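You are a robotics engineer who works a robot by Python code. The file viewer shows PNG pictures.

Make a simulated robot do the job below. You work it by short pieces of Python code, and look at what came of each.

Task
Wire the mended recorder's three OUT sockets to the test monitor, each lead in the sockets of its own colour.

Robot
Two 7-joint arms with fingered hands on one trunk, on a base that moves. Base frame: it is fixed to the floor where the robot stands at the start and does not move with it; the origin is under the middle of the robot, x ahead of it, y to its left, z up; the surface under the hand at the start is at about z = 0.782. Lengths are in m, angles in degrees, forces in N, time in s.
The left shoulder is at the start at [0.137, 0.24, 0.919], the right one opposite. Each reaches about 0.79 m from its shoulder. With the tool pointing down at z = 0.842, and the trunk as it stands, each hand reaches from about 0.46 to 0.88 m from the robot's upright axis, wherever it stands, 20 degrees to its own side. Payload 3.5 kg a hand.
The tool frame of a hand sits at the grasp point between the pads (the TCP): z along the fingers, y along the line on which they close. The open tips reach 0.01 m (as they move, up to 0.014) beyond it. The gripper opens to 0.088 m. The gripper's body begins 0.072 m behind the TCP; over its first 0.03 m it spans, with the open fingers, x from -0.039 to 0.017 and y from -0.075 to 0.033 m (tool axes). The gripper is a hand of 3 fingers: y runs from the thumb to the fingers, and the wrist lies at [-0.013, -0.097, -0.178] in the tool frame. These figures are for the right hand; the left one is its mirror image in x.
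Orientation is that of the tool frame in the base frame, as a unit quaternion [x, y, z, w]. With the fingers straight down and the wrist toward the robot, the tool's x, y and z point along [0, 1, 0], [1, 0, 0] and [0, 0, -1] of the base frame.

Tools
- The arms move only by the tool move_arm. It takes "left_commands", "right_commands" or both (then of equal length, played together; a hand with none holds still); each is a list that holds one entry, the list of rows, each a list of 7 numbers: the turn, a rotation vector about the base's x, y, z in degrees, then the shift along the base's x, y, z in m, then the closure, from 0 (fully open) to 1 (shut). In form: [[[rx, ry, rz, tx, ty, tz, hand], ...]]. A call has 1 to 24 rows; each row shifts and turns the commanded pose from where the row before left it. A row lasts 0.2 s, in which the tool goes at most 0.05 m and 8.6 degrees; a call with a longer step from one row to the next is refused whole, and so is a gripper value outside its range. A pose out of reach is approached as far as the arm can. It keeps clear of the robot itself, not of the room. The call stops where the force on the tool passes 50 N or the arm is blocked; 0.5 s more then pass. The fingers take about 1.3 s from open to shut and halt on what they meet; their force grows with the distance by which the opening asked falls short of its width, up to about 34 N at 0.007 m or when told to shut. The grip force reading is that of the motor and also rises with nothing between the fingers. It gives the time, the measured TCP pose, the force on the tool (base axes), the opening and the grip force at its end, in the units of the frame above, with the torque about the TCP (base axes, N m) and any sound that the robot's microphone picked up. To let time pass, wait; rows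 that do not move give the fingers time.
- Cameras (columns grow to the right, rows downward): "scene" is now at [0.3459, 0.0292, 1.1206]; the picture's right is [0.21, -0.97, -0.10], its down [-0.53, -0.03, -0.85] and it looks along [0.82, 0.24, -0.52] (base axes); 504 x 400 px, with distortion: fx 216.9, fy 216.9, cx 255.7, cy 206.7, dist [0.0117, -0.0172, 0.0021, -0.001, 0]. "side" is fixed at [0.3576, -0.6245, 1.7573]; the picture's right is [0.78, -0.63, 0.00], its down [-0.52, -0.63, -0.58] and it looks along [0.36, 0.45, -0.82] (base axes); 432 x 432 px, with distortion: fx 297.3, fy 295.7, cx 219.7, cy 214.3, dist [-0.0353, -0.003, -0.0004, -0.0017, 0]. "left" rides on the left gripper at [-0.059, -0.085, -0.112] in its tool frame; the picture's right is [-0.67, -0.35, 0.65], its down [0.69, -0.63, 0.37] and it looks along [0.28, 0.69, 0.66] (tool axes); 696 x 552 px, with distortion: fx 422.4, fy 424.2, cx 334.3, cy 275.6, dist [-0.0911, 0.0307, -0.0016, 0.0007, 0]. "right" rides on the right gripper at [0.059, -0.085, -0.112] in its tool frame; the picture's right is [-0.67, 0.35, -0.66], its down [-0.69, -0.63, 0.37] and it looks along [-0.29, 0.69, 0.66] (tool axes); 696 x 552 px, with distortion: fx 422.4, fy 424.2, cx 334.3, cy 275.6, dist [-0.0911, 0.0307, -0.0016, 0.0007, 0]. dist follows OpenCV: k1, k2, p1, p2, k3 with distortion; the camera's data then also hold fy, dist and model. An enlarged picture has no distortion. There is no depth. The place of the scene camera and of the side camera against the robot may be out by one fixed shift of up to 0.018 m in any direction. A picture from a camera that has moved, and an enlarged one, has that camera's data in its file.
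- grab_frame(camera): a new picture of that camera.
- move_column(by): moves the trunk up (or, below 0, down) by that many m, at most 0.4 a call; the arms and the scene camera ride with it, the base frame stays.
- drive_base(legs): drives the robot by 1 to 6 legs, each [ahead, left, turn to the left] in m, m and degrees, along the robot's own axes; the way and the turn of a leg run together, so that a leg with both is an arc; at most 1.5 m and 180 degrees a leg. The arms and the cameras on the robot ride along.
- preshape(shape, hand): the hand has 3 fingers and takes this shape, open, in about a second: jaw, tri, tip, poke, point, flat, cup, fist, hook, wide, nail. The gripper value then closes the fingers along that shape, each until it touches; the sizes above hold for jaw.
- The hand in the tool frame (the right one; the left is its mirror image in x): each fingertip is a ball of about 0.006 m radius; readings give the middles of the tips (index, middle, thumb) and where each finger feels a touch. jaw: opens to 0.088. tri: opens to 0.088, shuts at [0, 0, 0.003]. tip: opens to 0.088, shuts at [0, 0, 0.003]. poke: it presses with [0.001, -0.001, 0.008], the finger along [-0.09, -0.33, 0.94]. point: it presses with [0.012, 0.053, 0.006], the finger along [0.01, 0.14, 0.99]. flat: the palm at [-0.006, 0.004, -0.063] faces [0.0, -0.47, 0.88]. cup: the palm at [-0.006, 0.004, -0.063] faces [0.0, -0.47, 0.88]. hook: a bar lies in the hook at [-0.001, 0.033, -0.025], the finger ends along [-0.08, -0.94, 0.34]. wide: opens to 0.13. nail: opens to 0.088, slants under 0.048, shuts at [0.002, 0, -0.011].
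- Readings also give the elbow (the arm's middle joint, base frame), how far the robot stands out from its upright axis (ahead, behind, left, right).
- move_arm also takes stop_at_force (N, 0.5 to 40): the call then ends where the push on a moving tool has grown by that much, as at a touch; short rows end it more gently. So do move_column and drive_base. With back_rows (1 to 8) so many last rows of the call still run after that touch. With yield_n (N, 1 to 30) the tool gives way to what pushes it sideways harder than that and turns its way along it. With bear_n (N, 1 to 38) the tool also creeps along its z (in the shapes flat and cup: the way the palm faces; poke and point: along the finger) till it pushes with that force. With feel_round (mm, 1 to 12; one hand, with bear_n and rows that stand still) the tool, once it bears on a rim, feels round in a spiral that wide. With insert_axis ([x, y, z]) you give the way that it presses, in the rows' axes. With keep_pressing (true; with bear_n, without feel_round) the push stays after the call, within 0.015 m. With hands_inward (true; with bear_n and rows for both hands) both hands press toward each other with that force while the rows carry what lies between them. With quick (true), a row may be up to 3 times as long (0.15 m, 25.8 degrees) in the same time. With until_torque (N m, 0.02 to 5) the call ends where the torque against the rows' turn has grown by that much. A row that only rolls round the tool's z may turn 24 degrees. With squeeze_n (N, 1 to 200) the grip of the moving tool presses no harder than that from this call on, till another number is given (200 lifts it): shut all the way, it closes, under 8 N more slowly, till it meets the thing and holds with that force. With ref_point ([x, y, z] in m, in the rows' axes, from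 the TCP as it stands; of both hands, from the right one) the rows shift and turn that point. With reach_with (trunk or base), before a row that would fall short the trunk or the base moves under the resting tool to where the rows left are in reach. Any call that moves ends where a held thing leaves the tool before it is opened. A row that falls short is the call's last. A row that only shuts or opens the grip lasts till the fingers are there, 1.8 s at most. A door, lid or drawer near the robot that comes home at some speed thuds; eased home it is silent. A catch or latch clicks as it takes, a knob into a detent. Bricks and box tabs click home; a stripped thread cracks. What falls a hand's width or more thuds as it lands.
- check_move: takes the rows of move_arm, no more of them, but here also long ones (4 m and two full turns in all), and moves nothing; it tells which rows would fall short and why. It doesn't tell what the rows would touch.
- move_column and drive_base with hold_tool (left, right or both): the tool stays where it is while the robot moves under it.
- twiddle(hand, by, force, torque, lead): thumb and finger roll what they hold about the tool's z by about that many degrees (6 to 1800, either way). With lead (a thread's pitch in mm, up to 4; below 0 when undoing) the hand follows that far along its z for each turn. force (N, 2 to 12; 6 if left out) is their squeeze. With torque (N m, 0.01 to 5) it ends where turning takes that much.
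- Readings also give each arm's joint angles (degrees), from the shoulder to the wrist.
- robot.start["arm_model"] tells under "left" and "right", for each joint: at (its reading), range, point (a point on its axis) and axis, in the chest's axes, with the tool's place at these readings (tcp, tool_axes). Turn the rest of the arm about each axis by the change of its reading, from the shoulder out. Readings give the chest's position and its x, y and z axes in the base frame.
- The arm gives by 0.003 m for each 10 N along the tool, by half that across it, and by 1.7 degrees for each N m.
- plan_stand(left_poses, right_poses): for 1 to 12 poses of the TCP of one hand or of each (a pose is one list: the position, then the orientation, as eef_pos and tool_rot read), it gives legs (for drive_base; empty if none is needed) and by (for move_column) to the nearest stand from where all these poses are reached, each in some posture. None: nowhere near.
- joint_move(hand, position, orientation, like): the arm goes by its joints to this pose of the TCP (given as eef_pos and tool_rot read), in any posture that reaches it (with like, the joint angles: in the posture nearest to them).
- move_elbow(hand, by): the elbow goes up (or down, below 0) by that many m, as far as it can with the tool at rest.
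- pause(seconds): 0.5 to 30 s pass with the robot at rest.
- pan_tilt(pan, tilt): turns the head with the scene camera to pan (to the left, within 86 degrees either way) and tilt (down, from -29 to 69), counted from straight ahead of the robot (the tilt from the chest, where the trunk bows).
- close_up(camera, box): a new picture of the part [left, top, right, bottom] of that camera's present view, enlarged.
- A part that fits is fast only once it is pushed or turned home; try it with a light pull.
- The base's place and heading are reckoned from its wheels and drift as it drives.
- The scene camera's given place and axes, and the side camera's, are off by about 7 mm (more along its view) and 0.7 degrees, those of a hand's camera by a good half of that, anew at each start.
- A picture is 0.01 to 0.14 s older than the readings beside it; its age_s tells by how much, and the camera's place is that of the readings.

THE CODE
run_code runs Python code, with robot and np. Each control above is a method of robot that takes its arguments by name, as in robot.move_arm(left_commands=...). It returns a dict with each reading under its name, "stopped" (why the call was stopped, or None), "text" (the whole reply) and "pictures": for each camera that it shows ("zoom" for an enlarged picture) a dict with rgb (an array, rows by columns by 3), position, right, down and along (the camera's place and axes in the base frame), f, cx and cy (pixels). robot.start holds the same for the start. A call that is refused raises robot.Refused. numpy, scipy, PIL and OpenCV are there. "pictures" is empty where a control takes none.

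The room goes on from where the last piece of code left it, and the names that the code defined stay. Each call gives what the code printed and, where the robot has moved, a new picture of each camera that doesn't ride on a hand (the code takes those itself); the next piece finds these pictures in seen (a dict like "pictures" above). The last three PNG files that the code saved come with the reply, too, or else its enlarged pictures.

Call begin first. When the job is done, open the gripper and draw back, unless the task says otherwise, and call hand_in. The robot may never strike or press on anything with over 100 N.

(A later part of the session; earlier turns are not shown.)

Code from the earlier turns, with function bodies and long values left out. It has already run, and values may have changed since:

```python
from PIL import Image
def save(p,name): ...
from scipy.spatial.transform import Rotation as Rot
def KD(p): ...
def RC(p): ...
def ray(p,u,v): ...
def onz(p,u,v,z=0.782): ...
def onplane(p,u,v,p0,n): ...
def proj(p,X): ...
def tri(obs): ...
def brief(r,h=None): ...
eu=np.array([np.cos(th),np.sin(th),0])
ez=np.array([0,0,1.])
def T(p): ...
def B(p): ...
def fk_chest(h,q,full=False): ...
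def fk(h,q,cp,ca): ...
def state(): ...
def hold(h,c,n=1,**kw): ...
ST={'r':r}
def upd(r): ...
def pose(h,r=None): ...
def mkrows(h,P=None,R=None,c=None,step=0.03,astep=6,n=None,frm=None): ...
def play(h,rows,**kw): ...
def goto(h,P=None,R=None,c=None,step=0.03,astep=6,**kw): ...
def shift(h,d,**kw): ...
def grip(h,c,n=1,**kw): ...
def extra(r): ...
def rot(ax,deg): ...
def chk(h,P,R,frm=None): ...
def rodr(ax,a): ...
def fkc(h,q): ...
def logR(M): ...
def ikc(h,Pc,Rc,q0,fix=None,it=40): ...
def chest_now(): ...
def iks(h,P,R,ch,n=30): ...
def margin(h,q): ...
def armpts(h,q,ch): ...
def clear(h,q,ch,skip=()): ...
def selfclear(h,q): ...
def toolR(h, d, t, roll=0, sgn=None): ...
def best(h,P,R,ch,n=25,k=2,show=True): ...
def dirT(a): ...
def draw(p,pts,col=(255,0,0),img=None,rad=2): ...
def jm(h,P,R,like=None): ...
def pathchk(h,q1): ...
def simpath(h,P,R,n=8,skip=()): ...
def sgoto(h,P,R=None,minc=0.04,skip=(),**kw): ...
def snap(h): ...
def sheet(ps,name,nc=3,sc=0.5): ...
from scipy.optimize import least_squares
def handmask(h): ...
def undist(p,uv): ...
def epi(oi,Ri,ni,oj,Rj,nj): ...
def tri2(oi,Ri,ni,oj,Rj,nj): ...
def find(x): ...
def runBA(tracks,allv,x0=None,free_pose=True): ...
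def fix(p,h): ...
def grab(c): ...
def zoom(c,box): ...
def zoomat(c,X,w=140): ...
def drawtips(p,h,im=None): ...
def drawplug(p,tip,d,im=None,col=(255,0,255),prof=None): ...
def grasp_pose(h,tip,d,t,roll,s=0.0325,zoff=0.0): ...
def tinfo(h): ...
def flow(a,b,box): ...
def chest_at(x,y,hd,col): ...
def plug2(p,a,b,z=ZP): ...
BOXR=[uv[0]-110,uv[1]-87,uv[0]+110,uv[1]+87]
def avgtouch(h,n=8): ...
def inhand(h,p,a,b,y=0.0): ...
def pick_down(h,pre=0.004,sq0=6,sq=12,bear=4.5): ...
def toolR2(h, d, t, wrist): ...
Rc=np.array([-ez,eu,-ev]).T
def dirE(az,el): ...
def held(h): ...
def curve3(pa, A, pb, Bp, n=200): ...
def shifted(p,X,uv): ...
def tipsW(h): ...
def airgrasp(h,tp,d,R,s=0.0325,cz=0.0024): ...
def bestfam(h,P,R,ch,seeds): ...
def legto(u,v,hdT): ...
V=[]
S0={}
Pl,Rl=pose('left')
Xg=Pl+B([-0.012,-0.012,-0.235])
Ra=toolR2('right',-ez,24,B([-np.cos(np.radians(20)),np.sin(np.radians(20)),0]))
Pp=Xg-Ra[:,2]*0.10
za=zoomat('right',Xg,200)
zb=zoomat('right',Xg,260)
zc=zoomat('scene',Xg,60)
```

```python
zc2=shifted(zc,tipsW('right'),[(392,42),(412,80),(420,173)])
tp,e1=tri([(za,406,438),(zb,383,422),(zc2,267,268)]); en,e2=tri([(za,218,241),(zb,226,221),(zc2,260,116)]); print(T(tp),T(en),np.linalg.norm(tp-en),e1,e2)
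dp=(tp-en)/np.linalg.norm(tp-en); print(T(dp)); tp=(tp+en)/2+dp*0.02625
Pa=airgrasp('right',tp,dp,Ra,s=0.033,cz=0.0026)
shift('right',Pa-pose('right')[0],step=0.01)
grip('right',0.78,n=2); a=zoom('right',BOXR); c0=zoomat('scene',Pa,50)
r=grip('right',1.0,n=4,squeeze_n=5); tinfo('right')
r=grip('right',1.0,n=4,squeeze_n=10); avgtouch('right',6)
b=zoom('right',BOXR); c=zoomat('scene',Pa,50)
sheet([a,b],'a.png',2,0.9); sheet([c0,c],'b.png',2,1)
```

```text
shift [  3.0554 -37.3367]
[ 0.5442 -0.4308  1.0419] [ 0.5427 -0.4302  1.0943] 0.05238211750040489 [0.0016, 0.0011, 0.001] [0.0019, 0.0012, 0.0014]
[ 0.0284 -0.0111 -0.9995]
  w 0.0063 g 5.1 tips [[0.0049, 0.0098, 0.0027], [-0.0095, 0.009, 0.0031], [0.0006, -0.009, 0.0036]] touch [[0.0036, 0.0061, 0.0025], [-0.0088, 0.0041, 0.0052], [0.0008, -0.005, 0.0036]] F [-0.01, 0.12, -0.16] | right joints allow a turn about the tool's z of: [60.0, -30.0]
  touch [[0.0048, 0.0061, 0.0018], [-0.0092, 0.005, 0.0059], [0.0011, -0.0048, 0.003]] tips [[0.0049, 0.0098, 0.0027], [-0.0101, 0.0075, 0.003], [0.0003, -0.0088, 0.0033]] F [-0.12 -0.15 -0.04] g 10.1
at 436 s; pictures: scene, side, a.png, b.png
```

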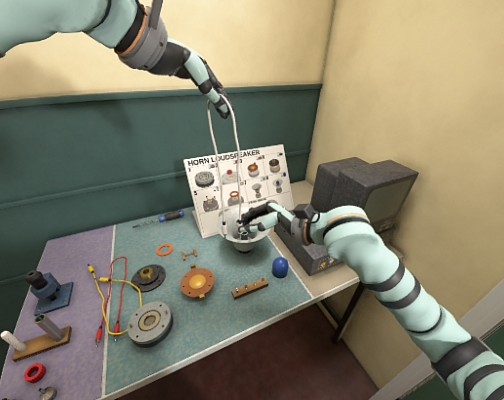

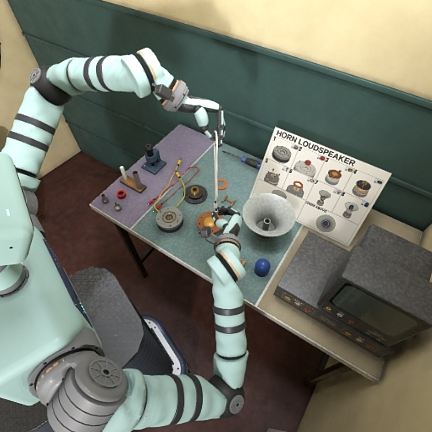

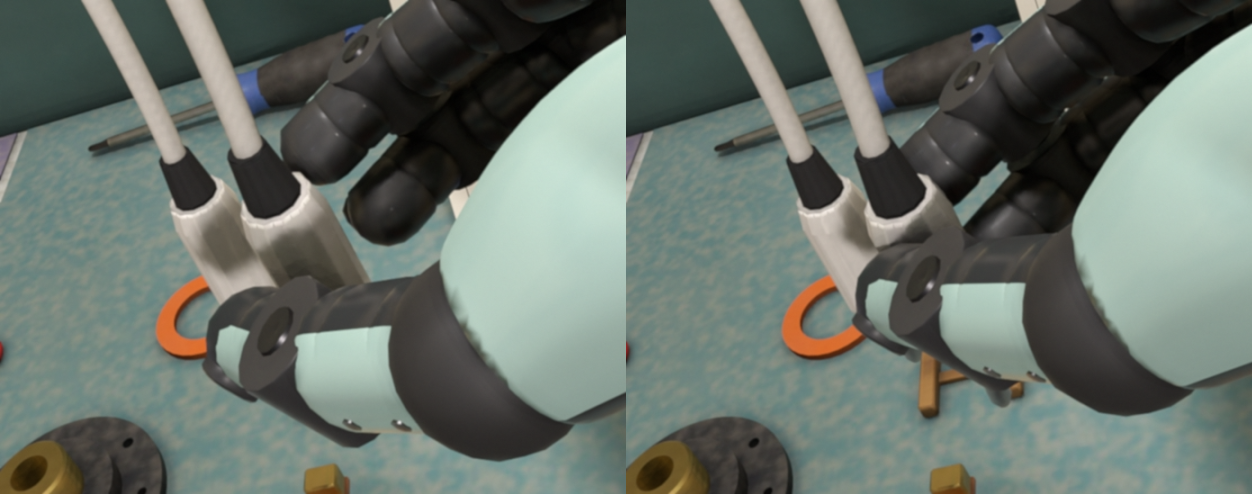

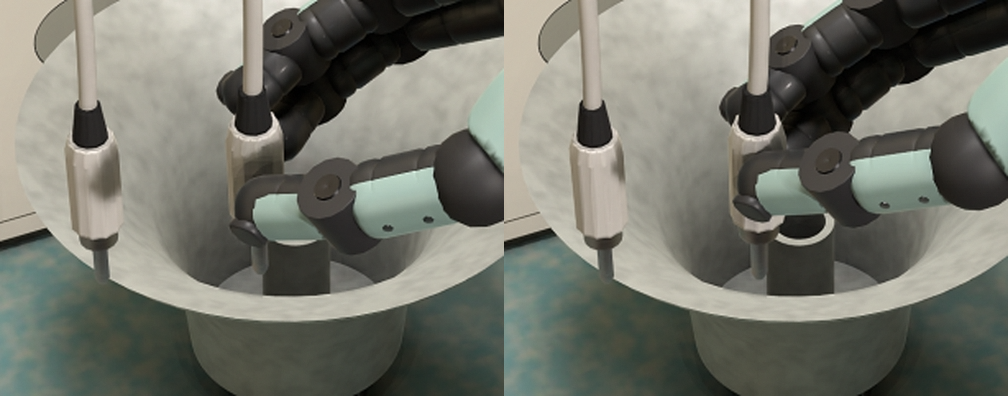

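```python
def goto2(PL,RL,PR,RR,step=0.02,astep=6,minc=0.028,skip=(),**kw):
    n=1
    for h,P,R in (('left',PL,RL),('right',PR,RR)):
        n=max(n,len(mkrows(h,P,R,step=step,astep=astep)))
        s=simpath(h,P,R,skip=skip)
        if s is not None and s[0][0]<minc: print('NOT MOVED',h,s); return None
    t=robot.check_move(left_commands=[mkrows('left',PL,RL,n=12)],right_commands=[mkrows('right',PR,RR,n=12)])['text']
    if 'fall short' in t: print('NOT MOVED',t); return None
    L=mkrows('left',PL,RL,n=n); Rr_=mkrows('right',PR,RR,n=n)
    for i in range(0,n,24):
        r=upd(robot.move_arm(left_commands=[L[i:i+24]],right_commands=[Rr_[i:i+24]],**kw))
        if r['stopped']: print('STOPPED',r['stopped']); break
    return r
def slerp(R0,R1,f): return Rot.from_rotvec(f*Rot.from_matrix(R1@R0.T).as_rotvec()).as_matrix()@R0
Ri=toolR('right',eu,25,-15); RL=rot(ez,-25)@rot(eu,50)@Rc
r=goto2(B([0.43,-0.53,1.22]),RL,B([0.45,-0.58,1.02]),slerp(pose('right')[1],Ri,0.5)); tinfo('right')
if r and held('right'): r=goto2(B([0.41,-0.61,1.02]),RL,B([0.455,-0.73,0.885]),Ri); tinfo('right')
brief(ST['r']); save(grab('left'),'a.png'); save(grab('right'),'b.png')
```

```text
w 0.0062 g 10.0 tips [[0.0033, 0.0092, 0.0029], [-0.0098, 0.008, 0.0028], [0.0003, -0.0088, 0.0033]] touch [[0.004, 0.0054, 0.0021], [-0.0064, 0.0045, 0.0048], [-0.0002, -0.0049, 0.0035]] F [0.2, 0.2, -0.7] | left joints allow a turn about the tool's z of: [50.0, -70.0] | right joints allow a turn about the tool's z of: [100.0, -60.0]
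  w 0.0047 g 10.1 tips [[0.0033, 0.0092, 0.0029], [-0.0087, 0.007, 0.0026], [0.0012, -0.009, 0.0025]] touch [[0.0036, 0.0063, 0.0037], [-0.0069, 0.0035, 0.0056], [0.0013, -0.0051, 0.0036]] F [0.7, -0.6, 0.6] | left joints allow a turn about the tool's z of: [170.0, -60.0] | right joints allow a turn about the tool's z of: [130.0, -100.0]
t=442.8 stopped=None base=[0.1574, -0.2238, -1.5] chest=[0.1633, -0.2233, 1.1729] travel=[-0.251, 0.204]
 left: pos=[0.5755, -0.4536, 1.0225] q=[0.705, 0.622, -0.256, 0.225] F=[0.2, 0.8, 0.0] w=0.0001 g=20.5 j=[108.6, 18.8, -91.0, 99.9, 58.0, -58.5, 154.5] elb=[0.5203, -0.0437, 1.2436]
 right: pos=[0.6569, -0.5538, 0.8845] q=[-0.177, 0.952, -0.092, 0.233] F=[0.7, -0.6, 0.6] w=0.0047 g=10.1 j=[30.1, 48.9, -8.0, 93.6, 110.1, -105.6, -66.5] elb=[0.3356, -0.6798, 1.0014]
at 443 s; pictures: scene, side, a.png, b.png
```

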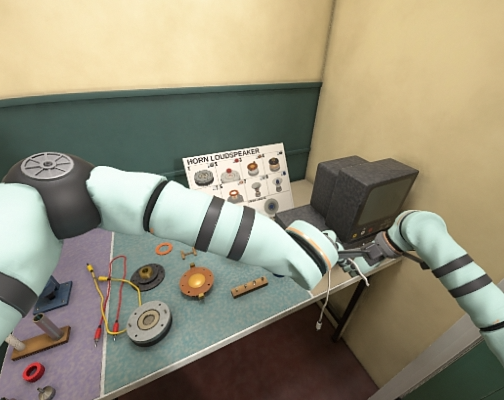

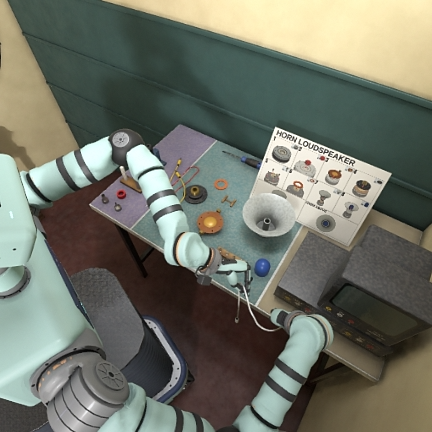

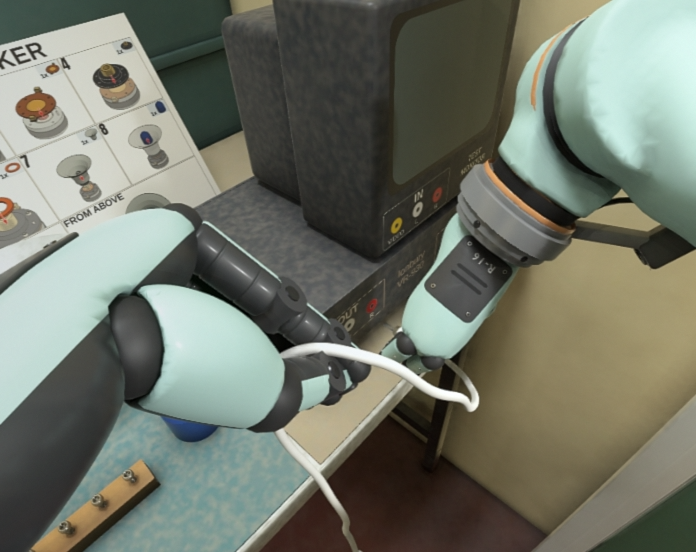

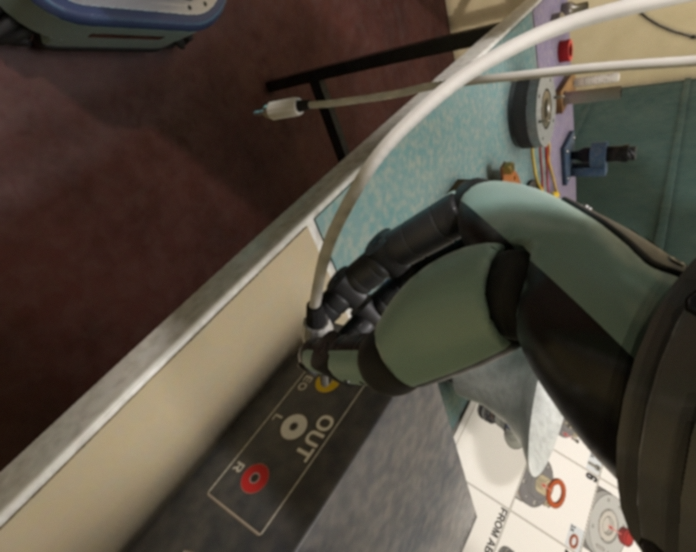

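```python
RL2=rot(ez,-10)@rot(eu,55)@Rc
Pr=S0['ow']-eu*0.055+ez*0.005
r=goto2(B([0.41,-0.61,0.95]),RL2,Pr,Ri,minc=0.02,skip=('rec','table','low'),step=0.015); tinfo('right'); brief(ST['r'])
def look(X,wl=130,wr=150):
    zl=zoomat('left',X,wl); zr=zoomat('right',X,wr); save(zl,'a.png'); save(zr,'b.png'); return zl,zr
zl,zr=look(S0['ow']-eu*0.035,170,170); save(grab('left'),'c.png')
```

```text
w 0.0043 g 9.5 tips [[0.005, 0.0101, 0.0033], [-0.0097, 0.0068, 0.004], [-0.0001, -0.0084, 0.0021]] touch [[0.0042, 0.0069, 0.0026], [-0.0072, 0.0049, 0.0067], [0.0017, -0.0039, 0.0032]] F [0.0, 0.7, 0.3] | left joints allow a turn about the tool's z of: [210.0, -30.0] | right joints allow a turn about the tool's z of: [120.0, -120.0]
t=445.6 stopped=None base=[0.1574, -0.2238, -1.5] chest=[0.1636, -0.2244, 1.1766] travel=[-0.251, 0.204]
 left: pos=[0.5795, -0.4548, 0.9492] q=[0.626, 0.719, -0.197, 0.229] F=[0.7, -0.8, -0.3] w=0.0001 g=20.2 j=[91.6, 7.1, -84.7, 92.6, 56.3, -86.7, 163.8] elb=[0.5135, -0.0753, 1.1445]
 right: pos=[0.684, -0.5581, 0.8347] q=[-0.179, 0.952, -0.093, 0.231] F=[0.0, 0.7, 0.3] w=0.0043 g=9.5 j=[32.5, 42.1, -9.2, 81.0, 102.5, -102.1, -76.9] elb=[0.3515, -0.6483, 0.9882]
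at 446 s; pictures: scene, side, a.png, b.png, c.png
```

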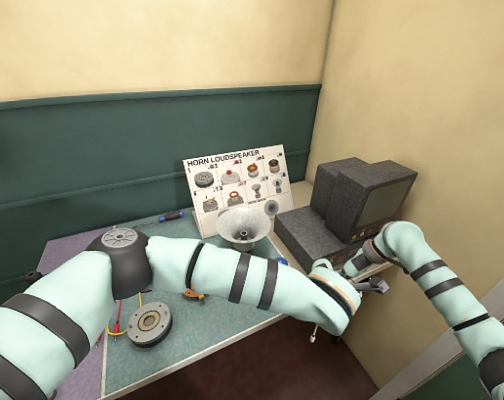

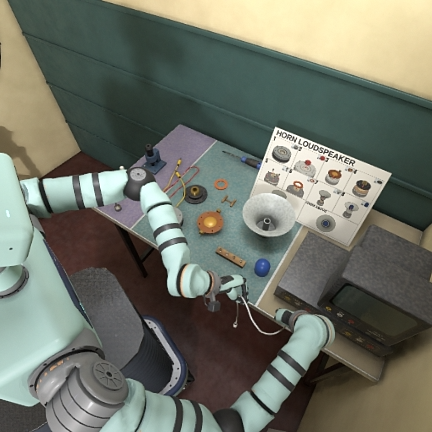

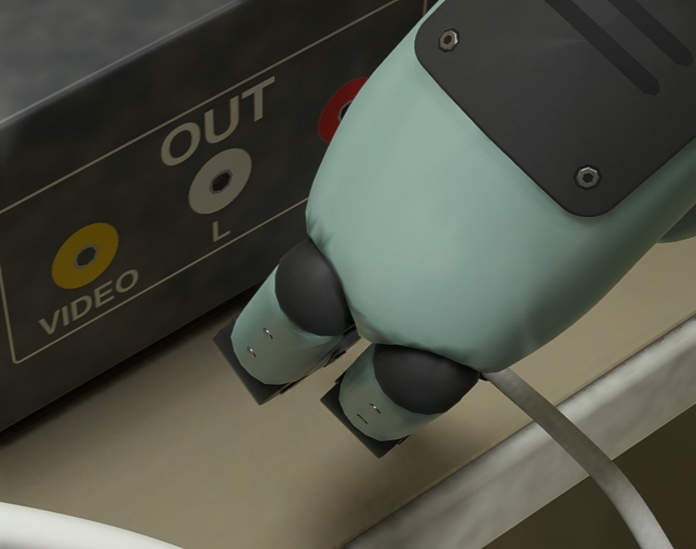

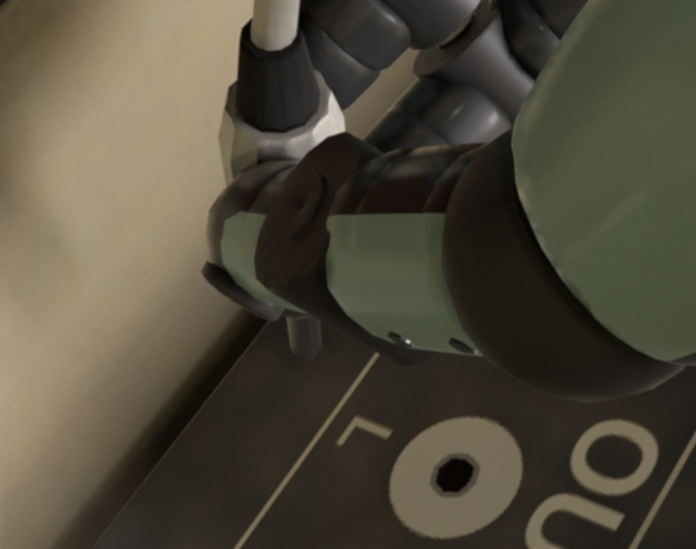

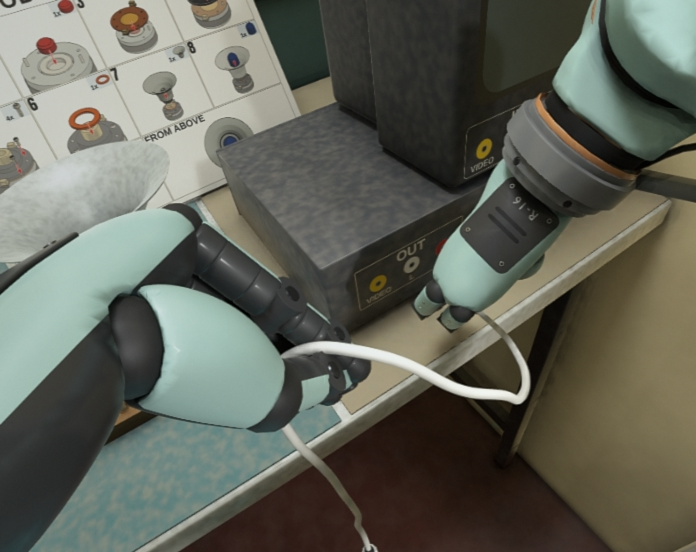

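```python
def fitplug(h,p,a,b,ymid=0.0005,show=True):
    # tip at pixel a, cord end at pixel b; known length; the axis passes y=ymid at the thumb (s=0.033)
    P,R=pose(h); o,r1=ray(p,*a); _,r2=ray(p,*b); o=R.T@(o-P); r1=R.T@r1; r2=R.T@r2
    def f(x):
        t=o+r1*x[0]; e=o+r2*x[1]; return [np.linalg.norm(t-e)-0.0520,(t+(e-t)*0.63)[1]-ymid]
    s=least_squares(f,[(ymid-o[1])/r1[1],(ymid-o[1])/r2[1]]); t=o+r1*s.x[0]; e=o+r2*s.x[1]; d=(t-e)/np.linalg.norm(t-e)
    if show: print('  tool: tip',t,'grip pt',t-d*0.033,'t',round(np.degrees(np.arctan2(d[2],abs(d[0]))),1),'yaw',round(np.degrees(np.arcsin(d[1])),1),'| table: tip',T(P+R@t),'dir',T(R@d))
    return P+R@t,R@d
tp,dp=fitplug('right',zr,(307,354),(275,38))
Image.fromarray(drawplug(zr,tp,dp)).save('a.png')
print(T(onplane(zr,455,475,S0['ow'],eu)),T(S0['ow']))
save(zoomat('side',tp,50),'b.png'); save(zoomat('scene',tp,50),'c.png')
```

```text
tool: tip [-0.0243  0.0019  0.0269] grip pt [-0.0008  0.0005  0.0038] t 44.5 yaw 2.4 | table: tip [ 0.514  -0.7423  0.8206] dir [ 0.9414 -0.0441 -0.3345]
[ 0.5358 -0.7386  0.8302] [ 0.5358 -0.7386  0.8299]
at 446 s; pictures: a.png, b.png, c.png
```

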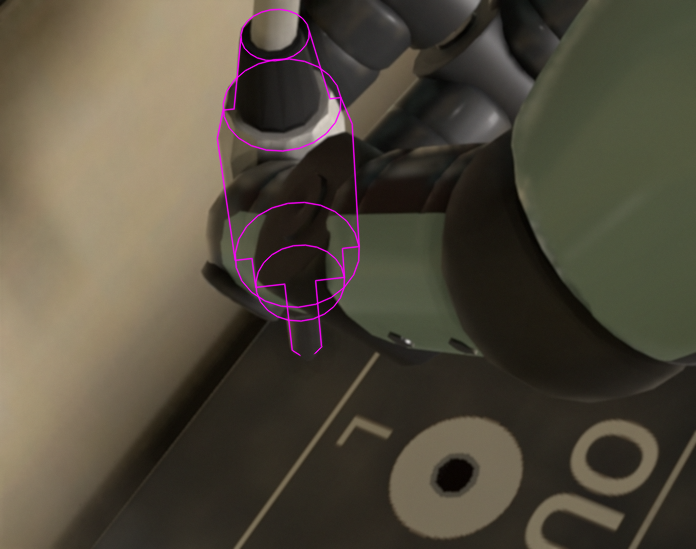

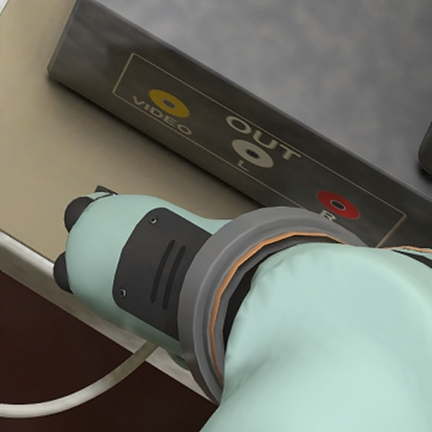

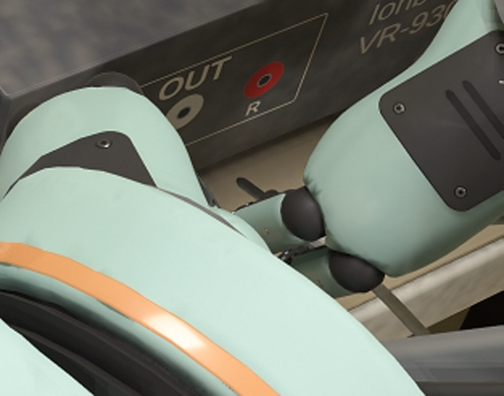

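```python
def aim(h,tp,dp,tgt,dt):
    # pose of the hand that puts the tip at tgt with direction dt
    P,R=pose(h); ax=np.cross(dp,dt); a=np.arcsin(np.linalg.norm(ax)); Q=Rot.from_rotvec(ax/np.linalg.norm(ax)*a).as_matrix()
    return tgt+Q@(P-tp),Q@R
Pr,Rr=aim('right',tp,dp,S0['ow']-eu*0.014,eu)
r=goto2(B([0.415,-0.615,0.905]),rot(ez,-22)@rot(eu,50)@Rc,Pr,Rr,minc=0.015,skip=('rec','table','low'),step=0.01,astep=4); tinfo('right'); brief(ST['r'])
zl,zr=look(S0['ow']-eu*0.03,170,170); save(grab('left'),'c.png')
```

```text
w 0.0039 g 10.3 tips [[0.005, 0.0101, 0.0033], [-0.0097, 0.0068, 0.004], [-0.0001, -0.0084, 0.0021]] touch [[0.004, 0.0075, 0.0034], [-0.0063, 0.0052, 0.0069], [0.0003, -0.0035, 0.0033]] F [0.2, 0.0, 0.0] | left joints allow a turn about the tool's z of: [150.0, -50.0] | right joints allow a turn about the tool's z of: [110.0, -120.0]
t=447.8 stopped=None base=[0.1574, -0.2238, -1.5] chest=[0.1634, -0.2232, 1.1744] travel=[-0.251, 0.204]
 left: pos=[0.5814, -0.459, 0.9046] q=[0.689, 0.641, -0.25, 0.229] F=[-0.1, -0.4, 0.0] w=0.0001 g=20.1 j=[85.6, 10.1, -88.6, 89.9, 41.0, -63.5, 151.3] elb=[0.5154, -0.0522, 1.1157]
 right: pos=[0.6877, -0.5543, 0.8329] q=[-0.171, 0.901, -0.064, 0.393] F=[0.2, 0.0, 0.0] w=0.0039 g=10.3 j=[21.7, 35.8, 2.3, 87.8, 97.0, -88.7, -98.9] elb=[0.3042, -0.6331, 0.9441]
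at 448 s; pictures: scene, side, a.png, b.png, c.png
```

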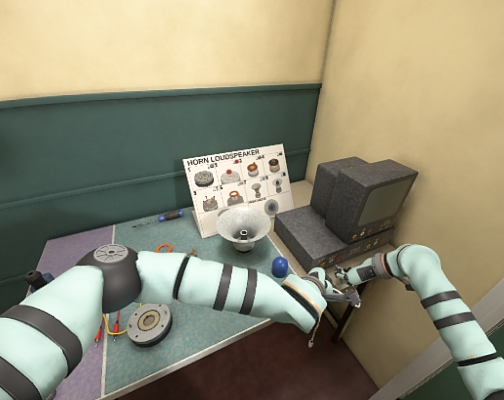

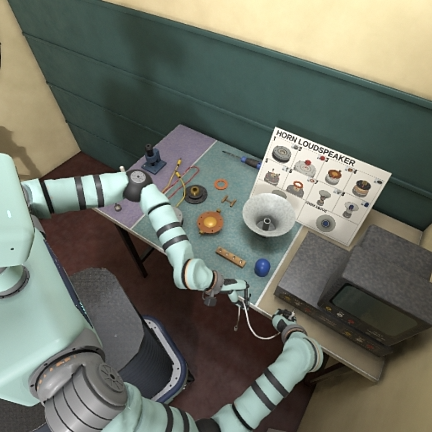

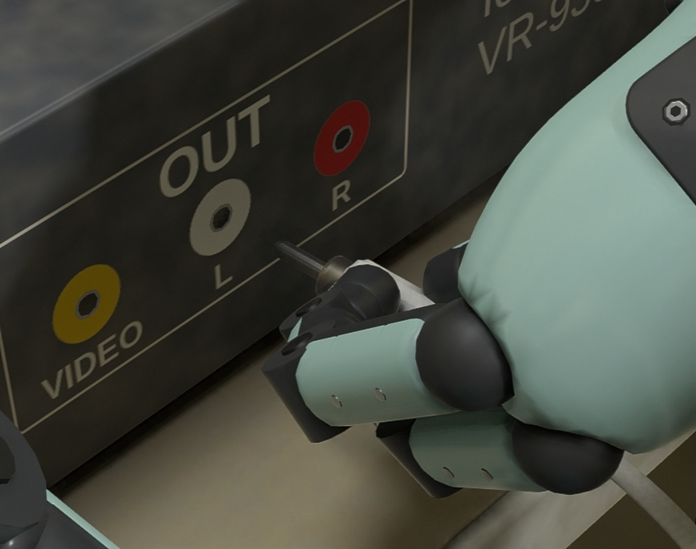

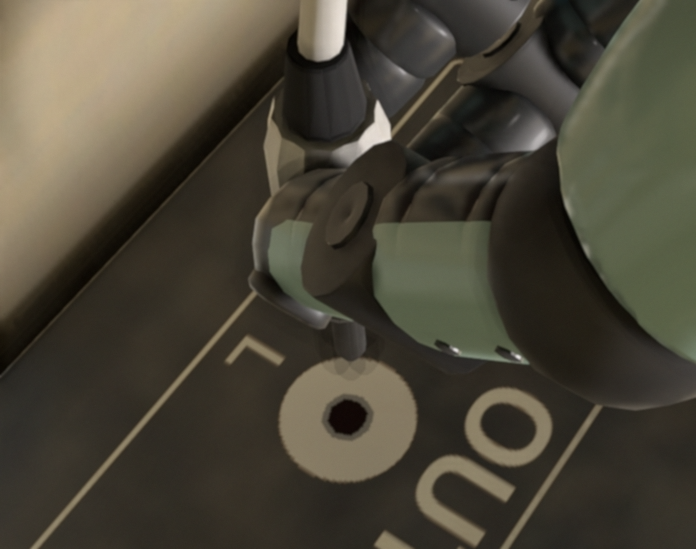

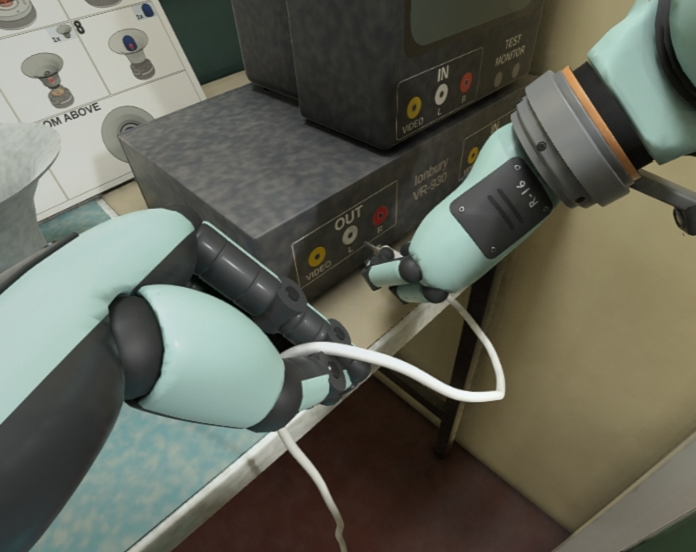

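```python
def linedir(obs):
    N=[]
    for p,a,b in obs:
        n=np.cross(ray(p,*a)[1],ray(p,*b)[1]); N.append(n/np.linalg.norm(n))
    d=np.linalg.svd(np.array(N))[2][-1]; return d
def rel(zl,zr,sl,sr,tl,tr,bl=None,br=None):
    Xs,e1=tri([(zl,*sl),(zr,*sr)]); Xt,e2=tri([(zl,*tl),(zr,*tr)])
    print('  socket',T(Xs),e1,'tip',T(Xt),e2,'tip->socket mm',np.round(T(Xs-Xt)*1000,2))
    d=None
    if bl is not None:
        d=linedir([(zl,tl,bl),(zr,tr,br)]); d*=np.sign(d@eu); print('  dir',T(d))
    return Xs,Xt,d
Xs,Xt,d=rel(zl,zr,(221.5,216),(348,417),(278,246),(349,356),(333,273),(322,45))
tp,dp=fitplug('right',zr,(349,356),(322,45))
print('oy,or by left',T(onplane(zl,87,305,Xs,eu)),T(onplane(zl,342,139,Xs,eu)))
```

```text
socket [ 0.5377 -0.7384  0.8274] [0.0, 0.0] tip [ 0.5228 -0.7385  0.8285] [0.0003, 0.0003] tip->socket mm [14.86  0.13 -1.07]
  dir [ 0.9977  0.0479 -0.0479]
  tool: tip [-0.0238  0.0019  0.0294] grip pt [-0.0006  0.0005  0.0061] t 45.1 yaw 2.5 | table: tip [ 0.523  -0.7386  0.8287] dir [ 1.      0.0018 -0.0094]
oy,or by left [ 0.5377 -0.7042  0.8271] [ 0.5377 -0.7721  0.8271]
at 448 s; pictures: none, as the robot has not moved
```

```python
shift('right',Xs-Xt-eu*0.003,step=0.004); tinfo('right')
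zl,zr=look(Xs-eu*0.008,116,116)
```

```text
w 0.0039 g 10.1 tips [[0.005, 0.0101, 0.0033], [-0.0097, 0.0068, 0.004], [-0.0001, -0.0084, 0.0021]] touch [[0.0036, 0.0075, 0.0034], [-0.0061, 0.0057, 0.0066], [0.0002, -0.0037, 0.002]] F [0.5, -0.5, 0.2] | right joints allow a turn about the tool's z of: [110.0, -120.0]
at 449 s; pictures: scene, side, a.png, b.png
```

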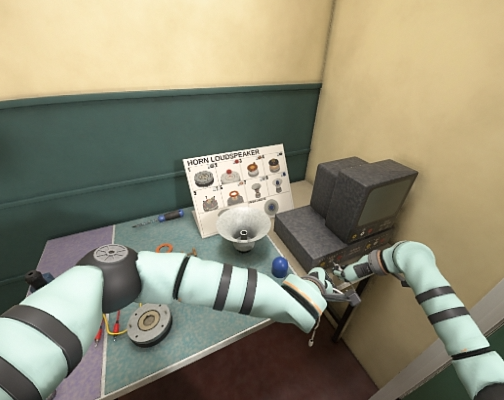

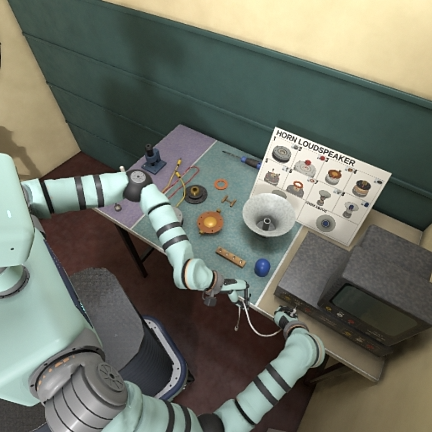

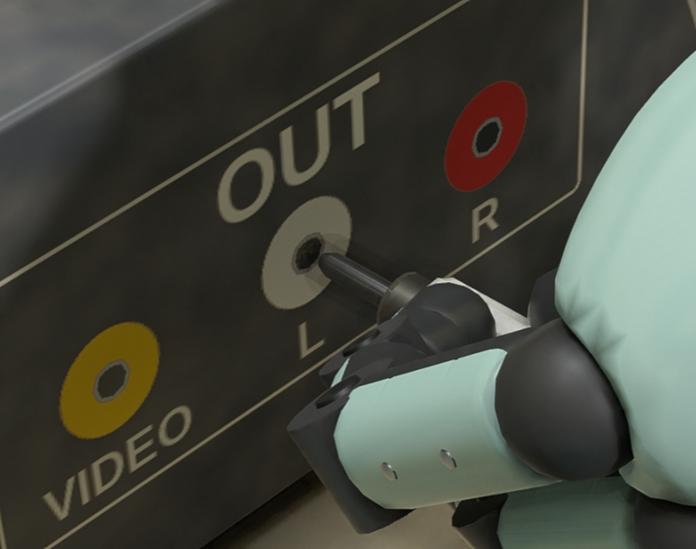

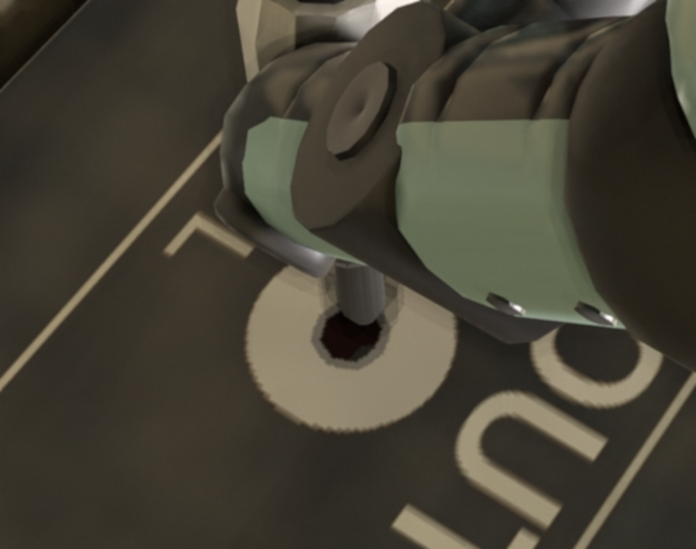

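```python
Xs,Xt,_=rel(zl,zr,(308,253),(351,335),(321,260),(362,316))
dl=Xs-Xt; lat=dl-eu*(dl@eu)
shift('right',lat)
P0=pose('right')[0]
r=shift('right',eu*0.016,step=0.001,stop_at_force=3); print(T(pose('right')[0]-P0),T(r['right_wrist_force'])); tinfo('right')
upd(robot.pause(seconds=0.6)); print(T(ST['r']['right_mean force']))
zl,zr=look(Xs-eu*0.012,130,170)
```

```text
socket [ 0.5381 -0.7387  0.8269] [0.0001, 0.0001] tip [ 0.5352 -0.7382  0.8277] [0.0002, 0.0002] tip->socket mm [ 2.92 -0.49 -0.82]
STOPPED stopped in row 10 (right hand): the force on the tool changed by as much as was asked; the commanded pose now lies on the row's line, as far along as the tool got
[ 0.0075 -0.0017  0.0014] [-1.1766  0.5878 -0.3   ]
  w 0.0042 g 10.0 tips [[0.0031, 0.0088, 0.0029], [-0.0097, 0.0068, 0.004], [0.0003, -0.009, 0.0028]] touch [[0.0042, 0.0058, 0.0023], [-0.0062, 0.0053, 0.0083], [0.0019, -0.0053, 0.0029]] F [-1.3, 0.2, -0.3] | right joints allow a turn about the tool's z of: [110.0, -110.0] | stopped in row 10 (right hand): the force on the tool changed by as much as was asked; the commanded pose now lies on the row's line, as far along as the tool got
[-1.2388  0.4923  0.25  ]
at 453 s; pictures: scene, side, a.png, b.png
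```

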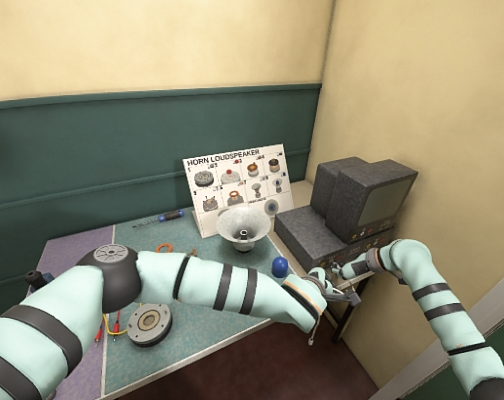

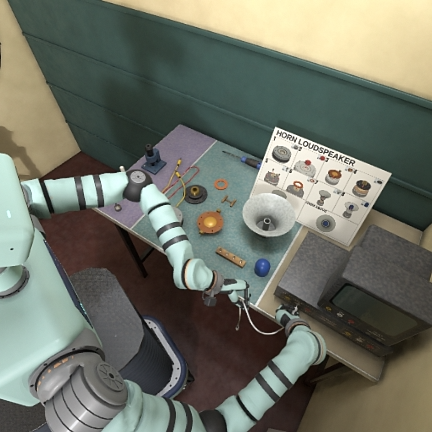

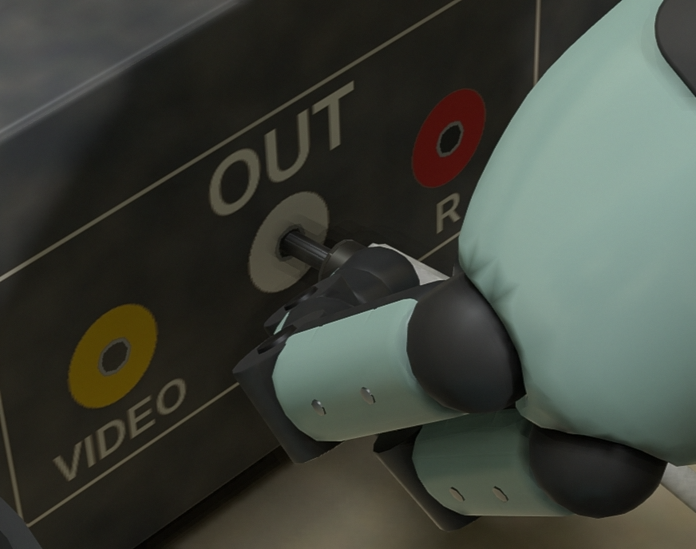

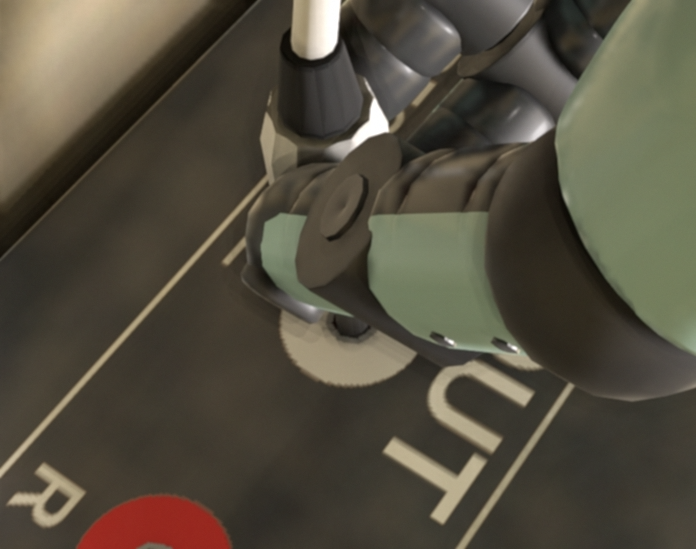

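```python
P1=pose('right')[0]
r=shift('right',eu*0.013,step=0.001,stop_at_force=6); print(T(pose('right')[0]-P1),T(r['right_wrist_force'])); tinfo('right')
upd(robot.pause(seconds=0.6)); print(T(ST['r']['right_mean force']))
zl,zr=look(Xs-eu*0.012,130,170)
```

```text
STOPPED stopped in row 9 (right hand): the force on the tool changed by as much as was asked; the commanded pose now lies on the row's line, as far along as the tool got
[ 0.0046  0.0004 -0.0008] [-2.8729 -0.443   1.3   ]
  w 0.0038 g 10.3 tips [[0.0048, 0.009, 0.0029], [-0.0096, 0.0076, 0.0034], [-0.0002, -0.0081, 0.0026]] touch [[0.0038, 0.0061, 0.0036], [-0.0055, 0.0058, 0.0069], [0.0006, -0.0042, 0.0023]] F [-2.6, -1.3, 1.3] | right joints allow a turn about the tool's z of: [110.0, -110.0] | stopped in row 9 (right hand): the force on the tool changed by as much as was asked; the commanded pose now lies on the row's line, as far along as the tool got
[-2.8049  0.554   0.94  ]
at 456 s; pictures: scene, side, a.png, b.png
```

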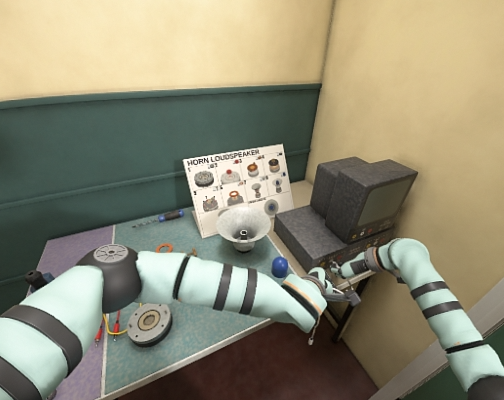

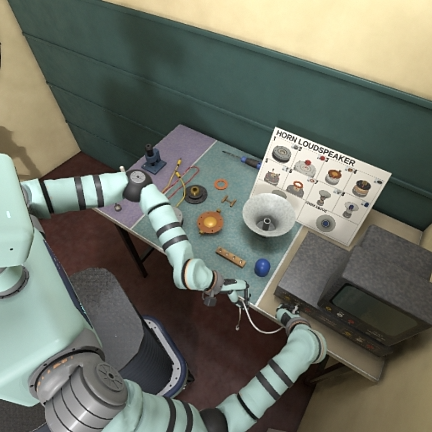

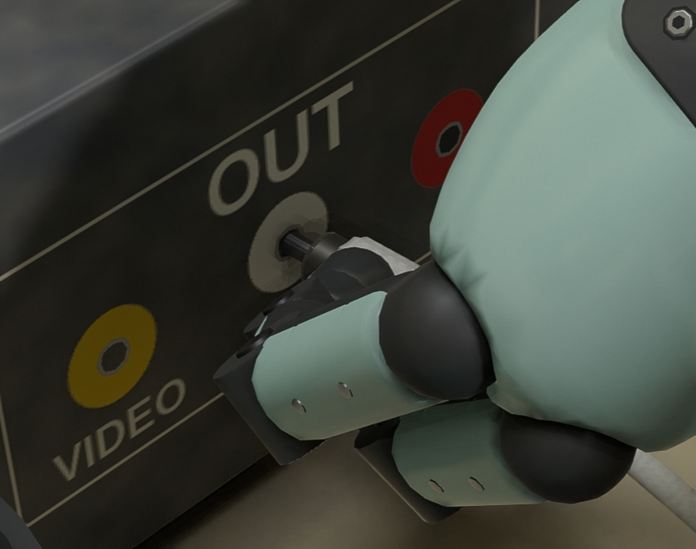

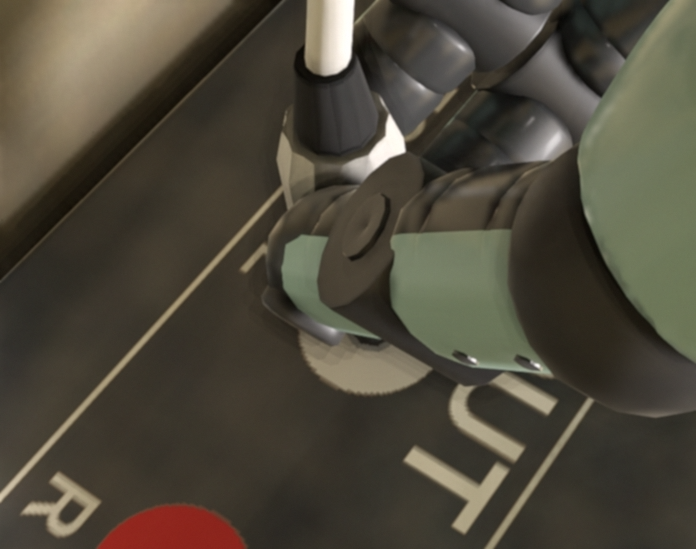

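```python
P1=pose('right')[0]
r=shift('right',eu*0.012,step=0.001,stop_at_force=9,squeeze_n=12); print(T(pose('right')[0]-P1),T(r['right_wrist_force'])); tinfo('right')
upd(robot.pause(seconds=0.6)); print(T(ST['r']['right_mean force']))
zl,zr=look(Xs-eu*0.012,130,170)
```

```text
STOPPED stopped in row 8 (right hand): the force on the tool changed by as much as was asked; the commanded pose now lies on the row's line, as far along as the tool got
[ 0.0014 -0.001   0.0004] [-4.9511  1.5896  0.5   ]
  w 0.0049 g 11.9 tips [[0.0046, 0.0101, 0.003], [-0.0096, 0.0076, 0.0034], [0.0017, -0.0076, 0.0018]] touch [[0.005, 0.0065, 0.0036], [-0.0056, 0.0062, 0.0091], [0.0014, -0.0036, 0.0029]] F [-5.2, 0.0, 0.5] | right joints allow a turn about the tool's z of: [110.0, -110.0] | stopped in row 8 (right hand): the force on the tool changed by as much as was asked; the commanded pose now lies on the row's line, as far along as the tool got
[-5.0146  1.3264  0.11  ]
at 459 s; pictures: scene, side, a.png, b.png
```

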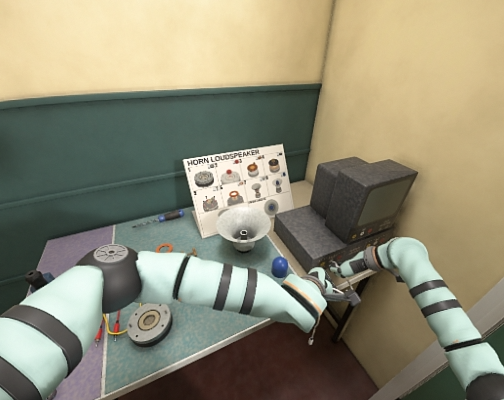

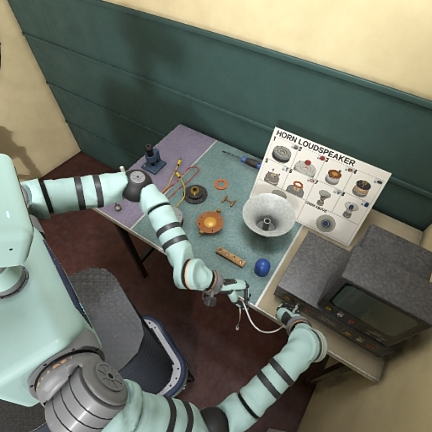

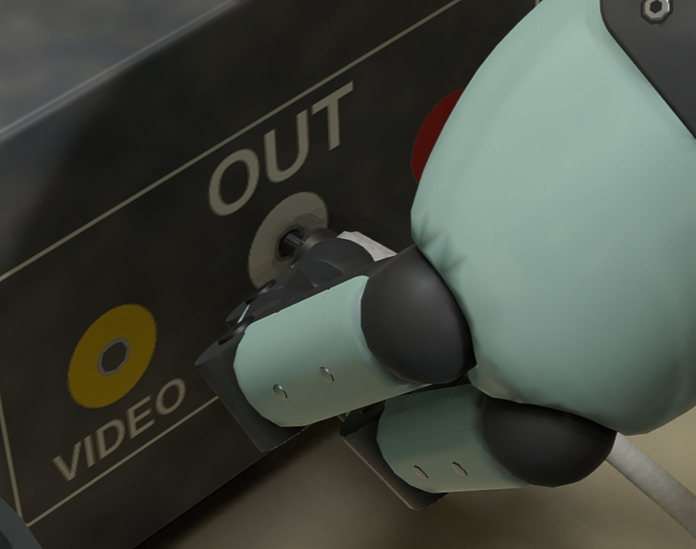

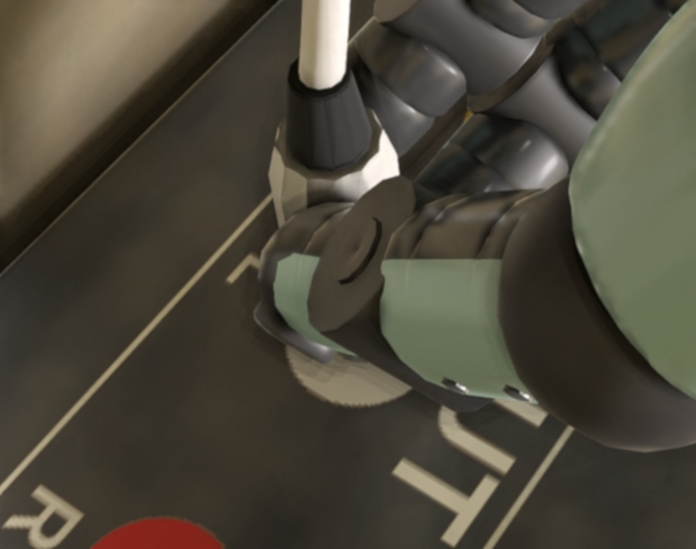

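```python
P1=pose('right')[0]
r=shift('right',eu*0.012,step=0.001,stop_at_force=10,squeeze_n=14); print(T(pose('right')[0]-P1),T(r['right_wrist_force'])); tinfo('right')
upd(robot.pause(seconds=0.6)); print(T(ST['r']['right_mean force']))
zl,zr=look(Xs-eu*0.012,130,170)
```

```text
STOPPED stopped in row 9 (right hand): the force on the tool changed by as much as was asked; the commanded pose now lies on the row's line, as far along as the tool got
[0.0044 0.0008 0.0003] [-5.145  1.967  1.1  ]
  w 0.0049 g 13.5 tips [[0.0079, 0.0084, 0.0034], [-0.01, 0.0067, 0.0031], [0.0017, -0.0076, 0.0018]] touch [[0.0069, 0.0057, 0.0024], [-0.006, 0.0064, 0.0104], [0.0018, -0.0047, 0.0032]] F [-5.5, 0.3, 1.1] | right joints allow a turn about the tool's z of: [110.0, -110.0] | stopped in row 9 (right hand): the force on the tool changed by as much as was asked; the commanded pose now lies on the row's line, as far along as the tool got
[-5.5284  1.4599  1.2   ]
at 462 s; pictures: scene, side, a.png, b.png
```

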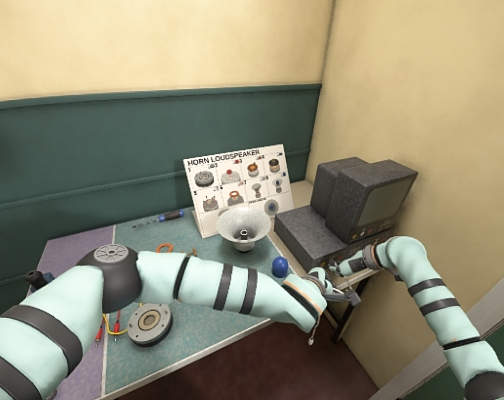

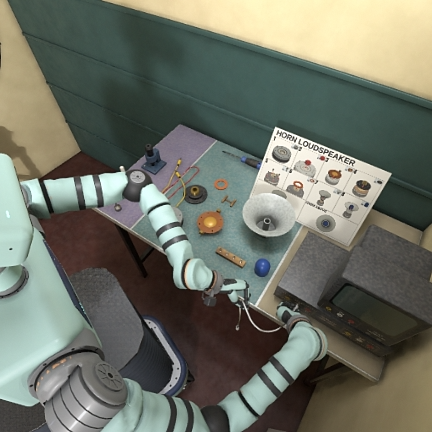

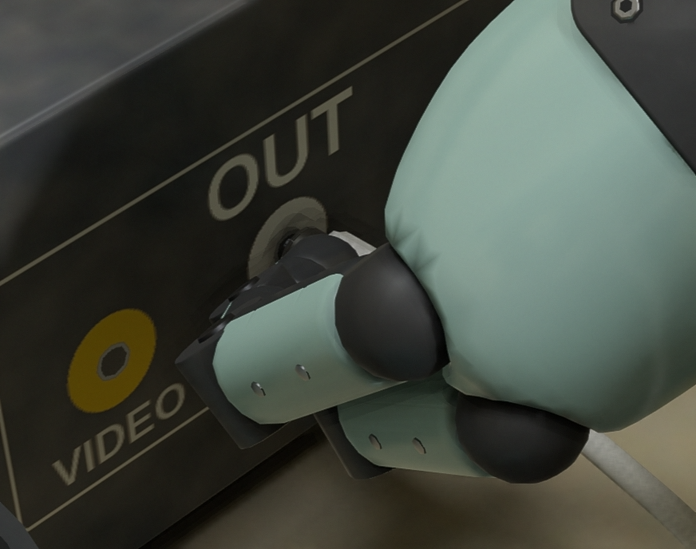

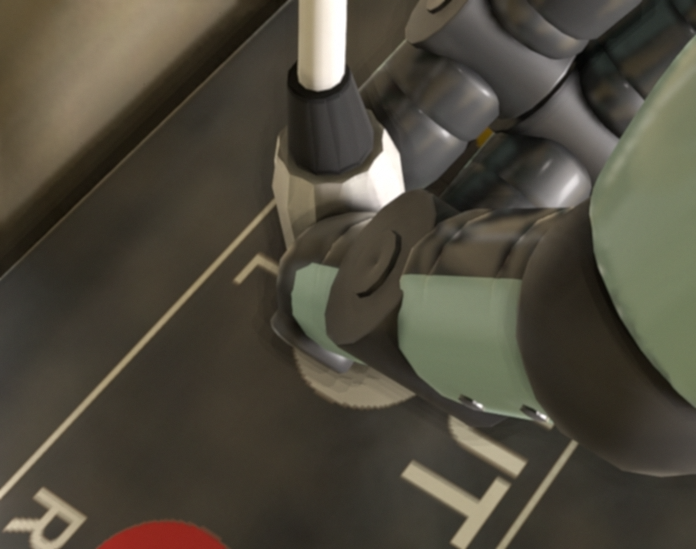

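```python
shift('right',-eu*0.002)
grip('right',0.70,n=2,squeeze_n=200); tinfo('right')
P,R=pose('right'); shift('right',-R[:,2]*0.035,step=0.008); tinfo('right')
zl,zr=look(Xs-eu*0.018,116,140)
```

```text
w 0.0272 g 0.0 tips [[0.0053, 0.0184, 0.0034], [-0.009, 0.019, 0.0036], [0.0004, -0.0196, 0.002]] touch None F [-0.08, 0.26, 0.14] | right joints allow a turn about the tool's z of: [110.0, -110.0]
  w 0.0272 g 0.0 tips [[0.0053, 0.0184, 0.0034], [-0.009, 0.019, 0.0036], [0.0004, -0.0196, 0.002]] touch None F [-0.5, 0.1, -0.8] | right joints allow a turn about the tool's z of: [110.0, -120.0]
at 467 s; pictures: scene, side, a.png, b.png
```

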